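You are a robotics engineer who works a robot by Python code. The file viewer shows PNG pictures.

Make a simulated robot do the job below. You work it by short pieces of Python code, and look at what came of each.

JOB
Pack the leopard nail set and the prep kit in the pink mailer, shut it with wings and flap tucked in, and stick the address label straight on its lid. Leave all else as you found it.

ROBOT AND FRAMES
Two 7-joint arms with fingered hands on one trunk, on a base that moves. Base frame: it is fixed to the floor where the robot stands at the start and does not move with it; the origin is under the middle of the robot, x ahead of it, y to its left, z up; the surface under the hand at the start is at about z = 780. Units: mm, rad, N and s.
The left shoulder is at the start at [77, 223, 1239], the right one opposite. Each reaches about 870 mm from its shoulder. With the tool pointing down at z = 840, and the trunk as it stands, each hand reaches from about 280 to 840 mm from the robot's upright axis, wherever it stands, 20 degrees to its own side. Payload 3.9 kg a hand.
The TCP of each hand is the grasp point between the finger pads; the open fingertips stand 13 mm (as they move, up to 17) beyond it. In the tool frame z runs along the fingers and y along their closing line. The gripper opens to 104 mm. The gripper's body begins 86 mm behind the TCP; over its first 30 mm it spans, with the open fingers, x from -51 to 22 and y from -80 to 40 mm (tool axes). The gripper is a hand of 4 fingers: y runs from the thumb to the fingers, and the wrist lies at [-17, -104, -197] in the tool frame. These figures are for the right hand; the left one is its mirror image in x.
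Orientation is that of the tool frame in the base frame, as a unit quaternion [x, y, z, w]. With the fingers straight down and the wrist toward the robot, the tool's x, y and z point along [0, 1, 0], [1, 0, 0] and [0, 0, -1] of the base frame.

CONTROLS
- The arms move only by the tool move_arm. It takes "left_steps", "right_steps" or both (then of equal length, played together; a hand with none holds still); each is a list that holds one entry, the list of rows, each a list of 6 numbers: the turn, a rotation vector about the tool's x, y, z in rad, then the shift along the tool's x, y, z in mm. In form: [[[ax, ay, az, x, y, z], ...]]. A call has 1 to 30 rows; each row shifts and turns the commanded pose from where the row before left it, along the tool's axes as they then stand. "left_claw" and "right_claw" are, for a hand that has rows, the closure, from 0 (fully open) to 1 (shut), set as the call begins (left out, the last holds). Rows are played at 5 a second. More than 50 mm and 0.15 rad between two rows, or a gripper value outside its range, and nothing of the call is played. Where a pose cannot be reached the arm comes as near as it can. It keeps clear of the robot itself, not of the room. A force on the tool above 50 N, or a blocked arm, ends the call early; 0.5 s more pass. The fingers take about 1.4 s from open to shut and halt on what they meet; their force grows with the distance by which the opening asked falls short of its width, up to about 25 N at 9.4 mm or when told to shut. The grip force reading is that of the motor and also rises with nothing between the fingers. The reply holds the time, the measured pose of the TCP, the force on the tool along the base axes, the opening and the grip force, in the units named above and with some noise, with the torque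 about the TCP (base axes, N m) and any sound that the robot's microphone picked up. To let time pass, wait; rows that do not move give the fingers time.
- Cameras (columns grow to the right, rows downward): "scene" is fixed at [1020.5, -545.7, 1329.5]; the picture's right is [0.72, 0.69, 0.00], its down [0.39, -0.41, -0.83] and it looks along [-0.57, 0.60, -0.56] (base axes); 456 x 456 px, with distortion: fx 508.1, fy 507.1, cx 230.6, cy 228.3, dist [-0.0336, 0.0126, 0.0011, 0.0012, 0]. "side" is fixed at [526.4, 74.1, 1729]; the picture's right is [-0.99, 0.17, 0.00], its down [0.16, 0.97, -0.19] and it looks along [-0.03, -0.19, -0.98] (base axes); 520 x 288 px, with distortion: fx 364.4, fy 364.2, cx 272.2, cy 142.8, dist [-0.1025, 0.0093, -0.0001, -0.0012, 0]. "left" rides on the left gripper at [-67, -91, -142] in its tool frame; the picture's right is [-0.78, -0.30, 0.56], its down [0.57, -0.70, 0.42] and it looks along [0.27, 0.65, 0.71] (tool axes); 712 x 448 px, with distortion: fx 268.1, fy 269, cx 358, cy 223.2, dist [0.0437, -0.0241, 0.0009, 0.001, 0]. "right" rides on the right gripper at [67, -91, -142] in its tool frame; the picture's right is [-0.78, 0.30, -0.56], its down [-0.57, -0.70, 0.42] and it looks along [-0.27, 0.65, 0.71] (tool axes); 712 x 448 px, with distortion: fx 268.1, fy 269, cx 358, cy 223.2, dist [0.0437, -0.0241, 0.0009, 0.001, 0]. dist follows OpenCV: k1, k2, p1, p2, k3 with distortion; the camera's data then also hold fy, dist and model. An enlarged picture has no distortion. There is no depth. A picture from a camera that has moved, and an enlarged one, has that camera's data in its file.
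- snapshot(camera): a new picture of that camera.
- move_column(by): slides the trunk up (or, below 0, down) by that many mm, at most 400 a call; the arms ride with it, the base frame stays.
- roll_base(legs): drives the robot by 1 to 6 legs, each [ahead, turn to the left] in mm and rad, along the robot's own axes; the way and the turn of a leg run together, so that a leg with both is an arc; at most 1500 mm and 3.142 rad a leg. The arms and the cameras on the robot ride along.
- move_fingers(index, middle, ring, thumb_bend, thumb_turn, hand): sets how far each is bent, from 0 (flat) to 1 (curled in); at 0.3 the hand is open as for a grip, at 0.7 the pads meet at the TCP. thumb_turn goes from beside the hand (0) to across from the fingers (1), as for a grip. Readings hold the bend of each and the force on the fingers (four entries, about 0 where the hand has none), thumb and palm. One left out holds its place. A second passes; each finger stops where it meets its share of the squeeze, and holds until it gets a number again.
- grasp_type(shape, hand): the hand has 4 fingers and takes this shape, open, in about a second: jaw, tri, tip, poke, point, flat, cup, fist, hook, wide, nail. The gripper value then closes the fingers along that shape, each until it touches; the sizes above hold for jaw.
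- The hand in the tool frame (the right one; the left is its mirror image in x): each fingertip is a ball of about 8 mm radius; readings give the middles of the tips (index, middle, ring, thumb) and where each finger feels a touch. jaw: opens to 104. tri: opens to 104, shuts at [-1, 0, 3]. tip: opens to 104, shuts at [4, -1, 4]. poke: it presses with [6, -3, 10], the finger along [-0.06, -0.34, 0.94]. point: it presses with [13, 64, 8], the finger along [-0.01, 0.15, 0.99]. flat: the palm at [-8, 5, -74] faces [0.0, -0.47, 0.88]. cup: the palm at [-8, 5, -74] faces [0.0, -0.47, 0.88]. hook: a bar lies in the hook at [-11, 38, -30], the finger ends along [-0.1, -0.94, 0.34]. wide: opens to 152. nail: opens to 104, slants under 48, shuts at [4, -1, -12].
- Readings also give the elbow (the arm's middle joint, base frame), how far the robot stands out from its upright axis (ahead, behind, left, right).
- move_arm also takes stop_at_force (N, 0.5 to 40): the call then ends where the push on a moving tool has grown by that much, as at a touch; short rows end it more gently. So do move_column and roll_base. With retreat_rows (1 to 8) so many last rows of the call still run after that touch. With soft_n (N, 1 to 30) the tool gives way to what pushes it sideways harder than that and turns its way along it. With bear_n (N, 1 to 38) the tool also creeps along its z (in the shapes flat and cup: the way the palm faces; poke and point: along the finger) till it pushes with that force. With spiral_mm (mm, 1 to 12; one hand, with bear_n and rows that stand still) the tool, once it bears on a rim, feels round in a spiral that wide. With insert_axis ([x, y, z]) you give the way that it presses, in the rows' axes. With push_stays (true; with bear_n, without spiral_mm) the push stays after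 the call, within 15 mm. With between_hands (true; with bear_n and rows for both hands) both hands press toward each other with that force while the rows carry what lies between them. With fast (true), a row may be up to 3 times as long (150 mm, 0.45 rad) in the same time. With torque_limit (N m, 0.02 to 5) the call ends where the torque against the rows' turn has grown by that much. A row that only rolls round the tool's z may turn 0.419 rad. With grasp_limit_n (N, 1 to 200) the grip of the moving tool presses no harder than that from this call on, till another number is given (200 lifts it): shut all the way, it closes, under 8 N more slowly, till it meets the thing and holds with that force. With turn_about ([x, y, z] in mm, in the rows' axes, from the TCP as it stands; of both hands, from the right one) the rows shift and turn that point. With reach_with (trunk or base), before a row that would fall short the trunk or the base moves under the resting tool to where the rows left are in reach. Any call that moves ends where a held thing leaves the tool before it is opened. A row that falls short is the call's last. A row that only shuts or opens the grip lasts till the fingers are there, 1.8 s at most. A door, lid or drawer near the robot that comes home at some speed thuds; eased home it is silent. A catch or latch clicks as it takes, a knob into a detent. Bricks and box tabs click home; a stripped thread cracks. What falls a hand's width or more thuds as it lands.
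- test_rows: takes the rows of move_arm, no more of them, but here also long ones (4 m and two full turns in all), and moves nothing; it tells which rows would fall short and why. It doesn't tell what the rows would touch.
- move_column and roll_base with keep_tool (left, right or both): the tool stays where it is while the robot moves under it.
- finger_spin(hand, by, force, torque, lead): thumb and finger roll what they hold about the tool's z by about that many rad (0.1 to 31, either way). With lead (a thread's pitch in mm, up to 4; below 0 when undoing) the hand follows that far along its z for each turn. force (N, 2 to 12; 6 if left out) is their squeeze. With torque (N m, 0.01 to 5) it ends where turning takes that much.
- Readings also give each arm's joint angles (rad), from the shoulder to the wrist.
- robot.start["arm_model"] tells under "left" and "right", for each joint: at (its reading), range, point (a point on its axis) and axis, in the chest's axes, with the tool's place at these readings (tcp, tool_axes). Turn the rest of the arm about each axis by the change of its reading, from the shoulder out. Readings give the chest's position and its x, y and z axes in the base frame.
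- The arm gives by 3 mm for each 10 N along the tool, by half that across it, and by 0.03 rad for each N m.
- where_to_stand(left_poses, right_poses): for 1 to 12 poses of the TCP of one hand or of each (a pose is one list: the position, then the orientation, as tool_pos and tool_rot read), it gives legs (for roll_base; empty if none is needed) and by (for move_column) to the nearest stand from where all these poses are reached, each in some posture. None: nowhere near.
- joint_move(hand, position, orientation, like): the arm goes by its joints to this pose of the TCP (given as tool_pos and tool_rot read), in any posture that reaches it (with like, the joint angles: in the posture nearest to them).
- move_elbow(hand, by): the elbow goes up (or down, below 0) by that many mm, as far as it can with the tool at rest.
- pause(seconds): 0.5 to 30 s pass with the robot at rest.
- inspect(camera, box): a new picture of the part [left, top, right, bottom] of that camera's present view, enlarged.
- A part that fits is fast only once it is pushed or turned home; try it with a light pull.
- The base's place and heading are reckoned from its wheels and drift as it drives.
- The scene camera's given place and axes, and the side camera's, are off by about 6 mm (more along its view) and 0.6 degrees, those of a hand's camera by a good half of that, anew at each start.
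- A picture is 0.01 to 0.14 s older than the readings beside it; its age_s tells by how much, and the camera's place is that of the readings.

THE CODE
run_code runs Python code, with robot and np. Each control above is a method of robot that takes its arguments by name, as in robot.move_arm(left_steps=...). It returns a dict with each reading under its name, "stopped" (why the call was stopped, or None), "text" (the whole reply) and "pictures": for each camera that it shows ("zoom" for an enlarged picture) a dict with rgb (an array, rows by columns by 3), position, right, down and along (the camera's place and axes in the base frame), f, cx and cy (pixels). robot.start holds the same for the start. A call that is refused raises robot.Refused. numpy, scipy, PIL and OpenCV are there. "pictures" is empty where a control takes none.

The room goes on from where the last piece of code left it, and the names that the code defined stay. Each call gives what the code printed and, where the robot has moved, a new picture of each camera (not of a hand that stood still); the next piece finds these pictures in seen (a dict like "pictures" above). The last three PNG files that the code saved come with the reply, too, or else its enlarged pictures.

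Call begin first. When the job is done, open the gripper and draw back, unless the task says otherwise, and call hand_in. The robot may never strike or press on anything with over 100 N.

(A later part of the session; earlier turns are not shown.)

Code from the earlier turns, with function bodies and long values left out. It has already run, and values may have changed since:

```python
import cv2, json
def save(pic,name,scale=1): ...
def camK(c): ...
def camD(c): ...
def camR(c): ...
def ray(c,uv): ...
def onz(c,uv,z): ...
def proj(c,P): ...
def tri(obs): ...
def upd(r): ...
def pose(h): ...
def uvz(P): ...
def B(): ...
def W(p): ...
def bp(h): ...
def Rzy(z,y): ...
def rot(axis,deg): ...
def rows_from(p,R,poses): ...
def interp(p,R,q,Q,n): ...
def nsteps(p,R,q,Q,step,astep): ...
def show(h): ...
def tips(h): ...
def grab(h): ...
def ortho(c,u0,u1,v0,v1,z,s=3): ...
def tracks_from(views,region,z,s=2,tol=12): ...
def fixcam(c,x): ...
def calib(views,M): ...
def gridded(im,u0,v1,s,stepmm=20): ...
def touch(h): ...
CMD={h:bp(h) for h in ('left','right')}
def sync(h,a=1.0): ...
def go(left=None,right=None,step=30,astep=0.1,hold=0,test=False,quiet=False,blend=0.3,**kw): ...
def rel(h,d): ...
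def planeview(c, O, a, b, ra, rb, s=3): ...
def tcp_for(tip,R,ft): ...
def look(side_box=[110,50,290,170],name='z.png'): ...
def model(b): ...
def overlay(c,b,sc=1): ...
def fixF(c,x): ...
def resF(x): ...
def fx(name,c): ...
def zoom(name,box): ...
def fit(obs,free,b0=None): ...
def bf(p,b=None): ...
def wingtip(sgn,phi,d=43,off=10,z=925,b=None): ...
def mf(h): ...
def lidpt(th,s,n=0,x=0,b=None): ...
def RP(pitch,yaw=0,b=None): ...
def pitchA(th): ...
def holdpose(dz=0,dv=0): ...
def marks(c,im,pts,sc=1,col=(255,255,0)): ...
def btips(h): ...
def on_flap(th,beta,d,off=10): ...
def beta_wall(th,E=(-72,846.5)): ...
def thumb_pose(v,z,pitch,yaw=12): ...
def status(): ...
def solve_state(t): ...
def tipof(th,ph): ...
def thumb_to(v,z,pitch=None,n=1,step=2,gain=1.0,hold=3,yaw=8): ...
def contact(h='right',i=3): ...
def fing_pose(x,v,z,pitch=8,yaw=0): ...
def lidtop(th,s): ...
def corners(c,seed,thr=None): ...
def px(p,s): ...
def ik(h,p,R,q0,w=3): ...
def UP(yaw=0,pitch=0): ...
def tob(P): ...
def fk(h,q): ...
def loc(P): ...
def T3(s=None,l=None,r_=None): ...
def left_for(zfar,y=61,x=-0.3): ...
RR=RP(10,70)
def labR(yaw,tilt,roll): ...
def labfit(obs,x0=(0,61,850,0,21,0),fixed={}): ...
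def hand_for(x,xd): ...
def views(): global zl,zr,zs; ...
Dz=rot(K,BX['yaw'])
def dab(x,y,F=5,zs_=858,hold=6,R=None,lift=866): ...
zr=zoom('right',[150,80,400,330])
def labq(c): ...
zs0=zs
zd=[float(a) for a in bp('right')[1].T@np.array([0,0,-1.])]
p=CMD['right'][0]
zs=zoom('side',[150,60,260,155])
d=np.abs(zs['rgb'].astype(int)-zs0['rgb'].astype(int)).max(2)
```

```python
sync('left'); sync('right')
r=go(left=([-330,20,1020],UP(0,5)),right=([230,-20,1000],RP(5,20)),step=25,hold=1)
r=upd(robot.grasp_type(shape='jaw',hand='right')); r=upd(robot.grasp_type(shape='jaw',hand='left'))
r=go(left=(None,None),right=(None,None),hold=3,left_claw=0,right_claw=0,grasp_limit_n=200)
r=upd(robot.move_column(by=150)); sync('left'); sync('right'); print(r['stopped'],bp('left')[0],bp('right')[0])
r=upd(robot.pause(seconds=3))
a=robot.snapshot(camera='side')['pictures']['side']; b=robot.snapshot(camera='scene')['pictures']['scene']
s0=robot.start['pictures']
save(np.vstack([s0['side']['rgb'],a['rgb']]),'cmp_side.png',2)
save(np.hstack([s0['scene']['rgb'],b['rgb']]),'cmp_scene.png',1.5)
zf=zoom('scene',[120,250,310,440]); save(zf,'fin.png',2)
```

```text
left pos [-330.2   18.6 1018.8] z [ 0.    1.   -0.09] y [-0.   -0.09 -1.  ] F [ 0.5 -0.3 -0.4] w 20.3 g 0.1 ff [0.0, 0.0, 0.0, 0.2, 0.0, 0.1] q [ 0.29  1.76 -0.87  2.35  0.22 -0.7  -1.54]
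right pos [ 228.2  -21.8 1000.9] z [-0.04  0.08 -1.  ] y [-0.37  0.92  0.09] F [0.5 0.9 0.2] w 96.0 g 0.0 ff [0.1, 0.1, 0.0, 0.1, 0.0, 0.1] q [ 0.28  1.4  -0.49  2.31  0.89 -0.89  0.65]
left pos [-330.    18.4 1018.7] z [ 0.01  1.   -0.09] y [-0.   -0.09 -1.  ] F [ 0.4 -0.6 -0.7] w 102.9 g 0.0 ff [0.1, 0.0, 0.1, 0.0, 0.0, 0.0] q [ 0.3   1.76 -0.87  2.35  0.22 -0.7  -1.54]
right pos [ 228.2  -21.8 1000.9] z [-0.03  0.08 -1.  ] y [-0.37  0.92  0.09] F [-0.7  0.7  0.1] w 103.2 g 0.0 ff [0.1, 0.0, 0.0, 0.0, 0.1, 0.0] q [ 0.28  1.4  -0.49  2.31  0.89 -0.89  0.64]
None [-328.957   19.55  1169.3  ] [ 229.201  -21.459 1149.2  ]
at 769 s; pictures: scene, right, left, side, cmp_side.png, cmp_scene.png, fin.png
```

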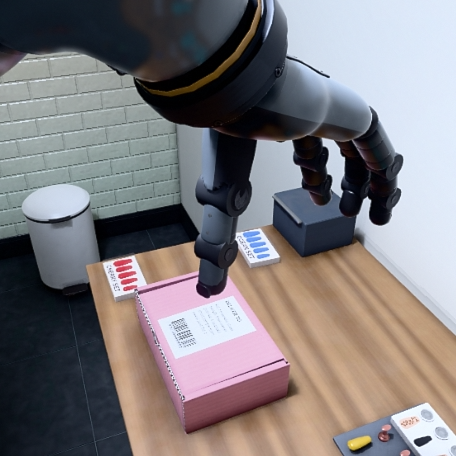

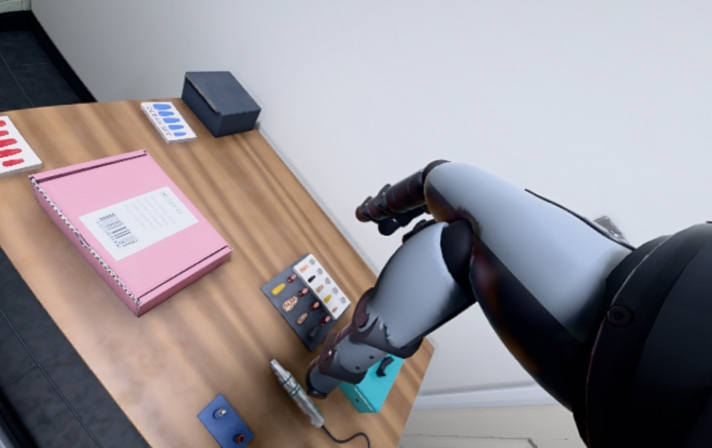

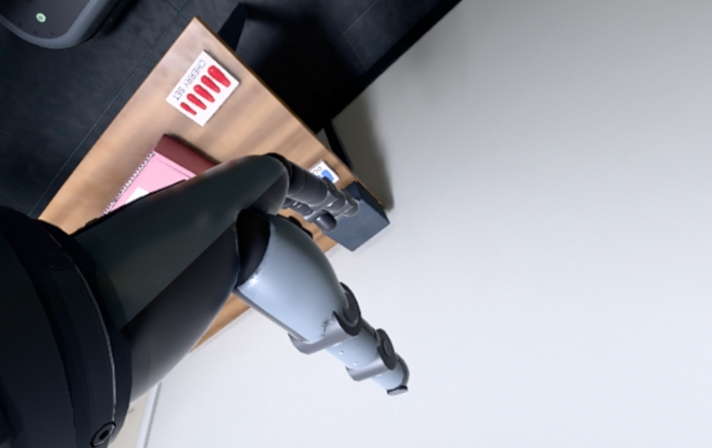

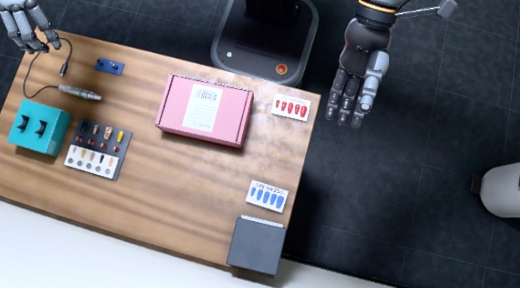

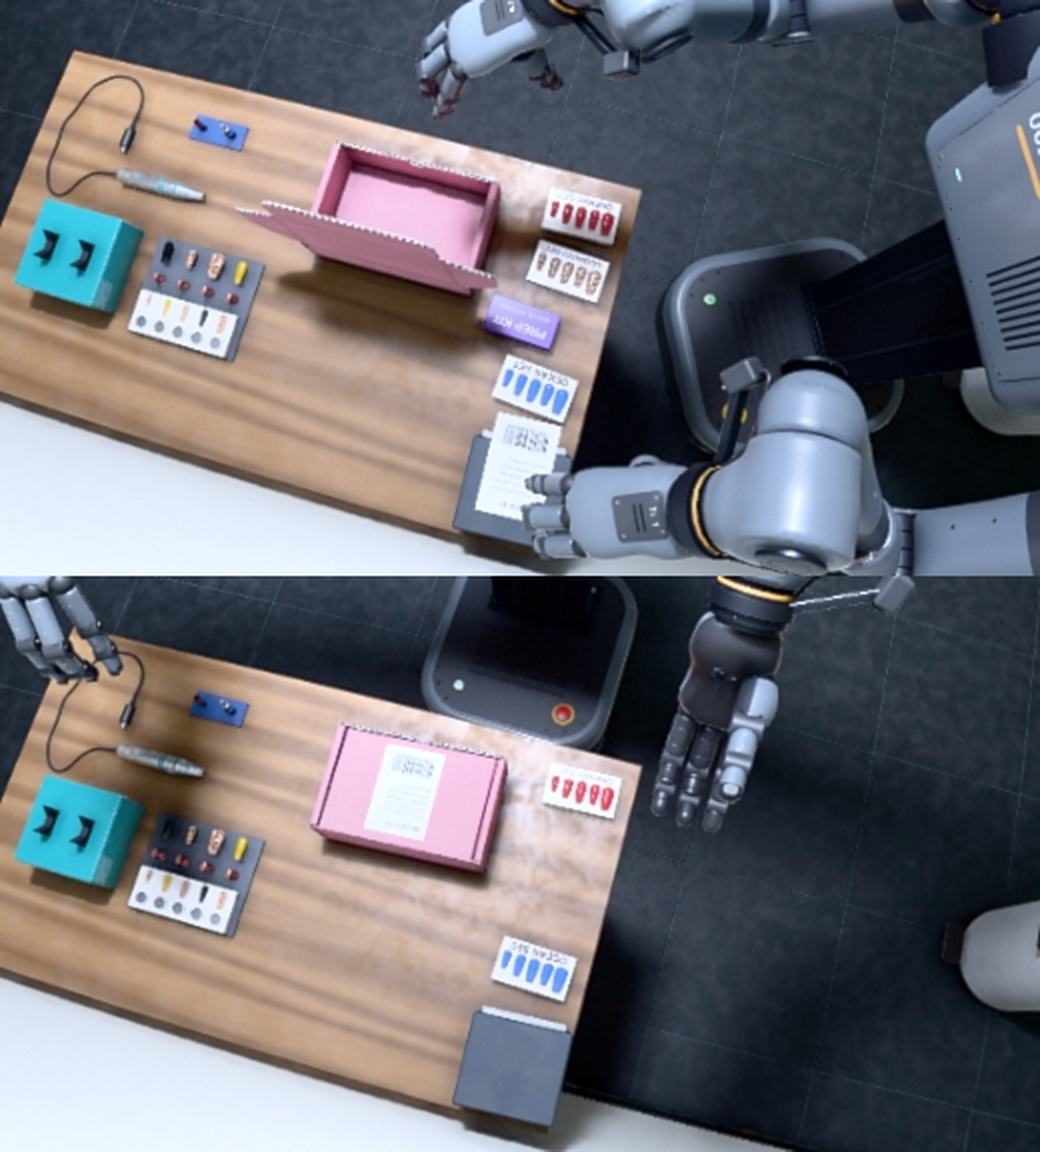

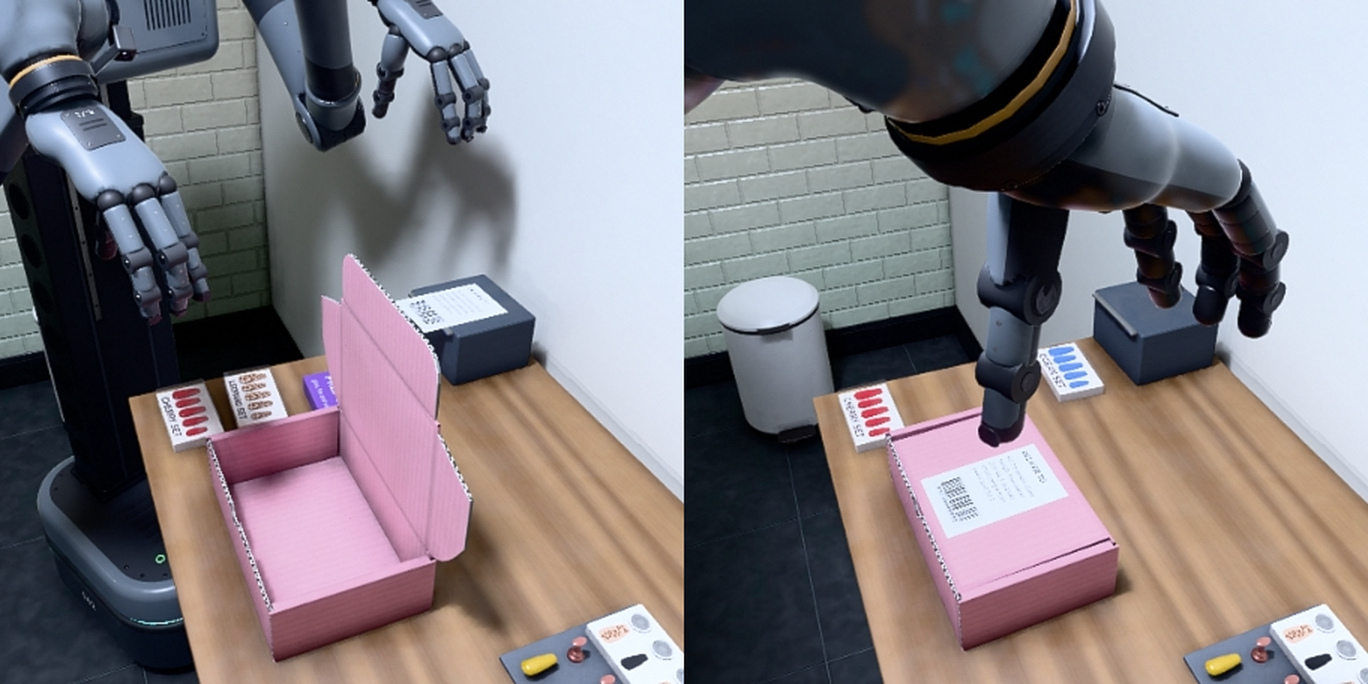

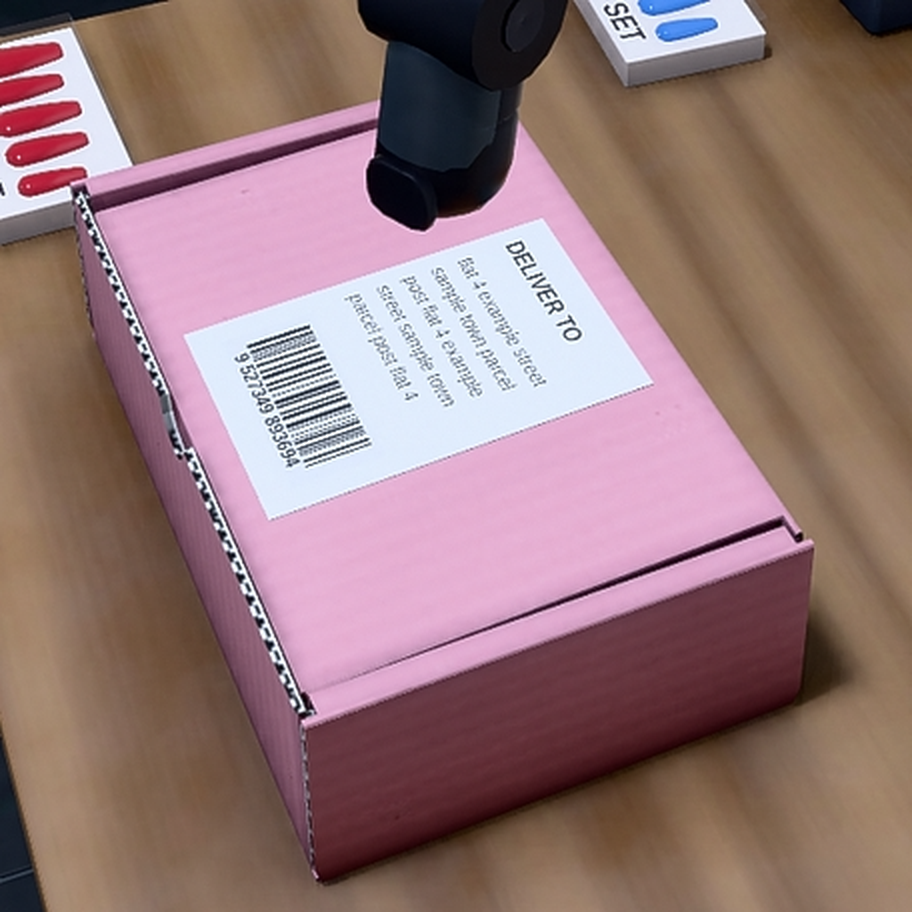

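```python
A=fx('side',s0['side']); Bc=fx('side',a)
i0=ortho(A,-300,-140,-130,230,797,2.5)[0]; i1=ortho(Bc,-300,-140,-130,230,797,2.5)[0]
def blue(im):
    im=im.astype(int); m=(im[...,2]-im[...,0]>70)&(im[...,2]>190); m[300:]=False; ys,xs=np.nonzero(m)
    P=np.c_[xs/2.5-300,230-ys/2.5]; c=P.mean(0); w,v=np.linalg.eigh(np.cov((P-c).T)); d=v[:,1]*np.sign(v[0,1]); return np.round(c,1),round(float(np.degrees(np.arctan2(d[1],d[0]))),1)
print(blue(i0),blue(i1))
save(np.hstack([gridded(i0,-300,230,2.5),gridded(i1,-300,230,2.5)]),'o.png')
```

```text
(array([-225.2,  166.8]), -8.8) (array([-225.3,  171.5]), -5.6)
at 769 s; pictures: o.png
```

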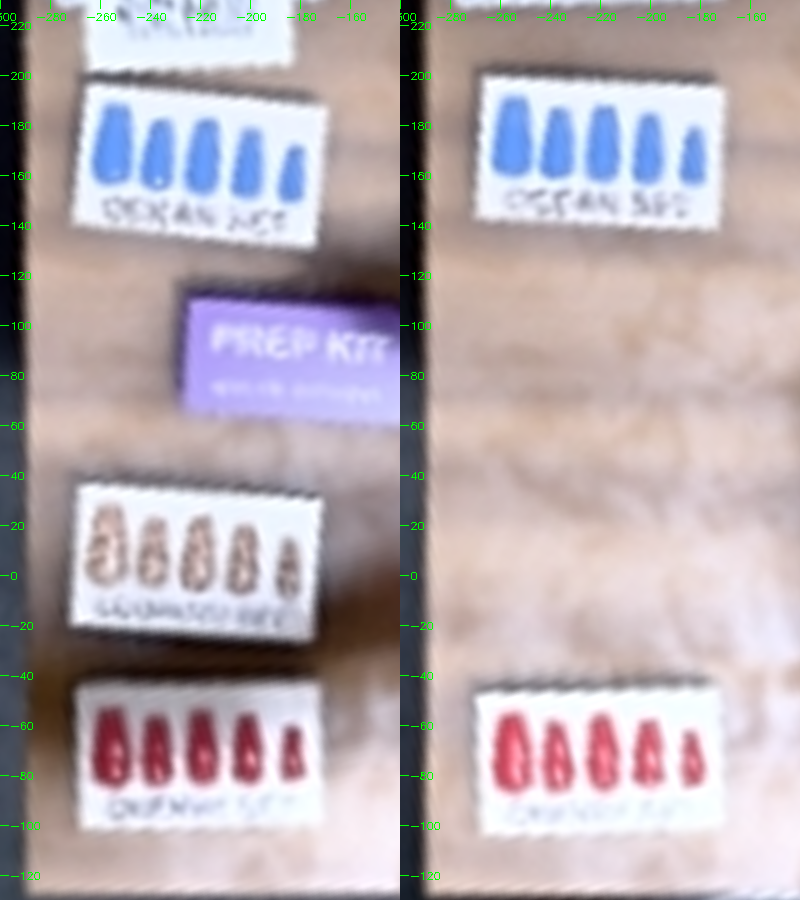

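Request:
hand_in()

```text
Handed in.
```

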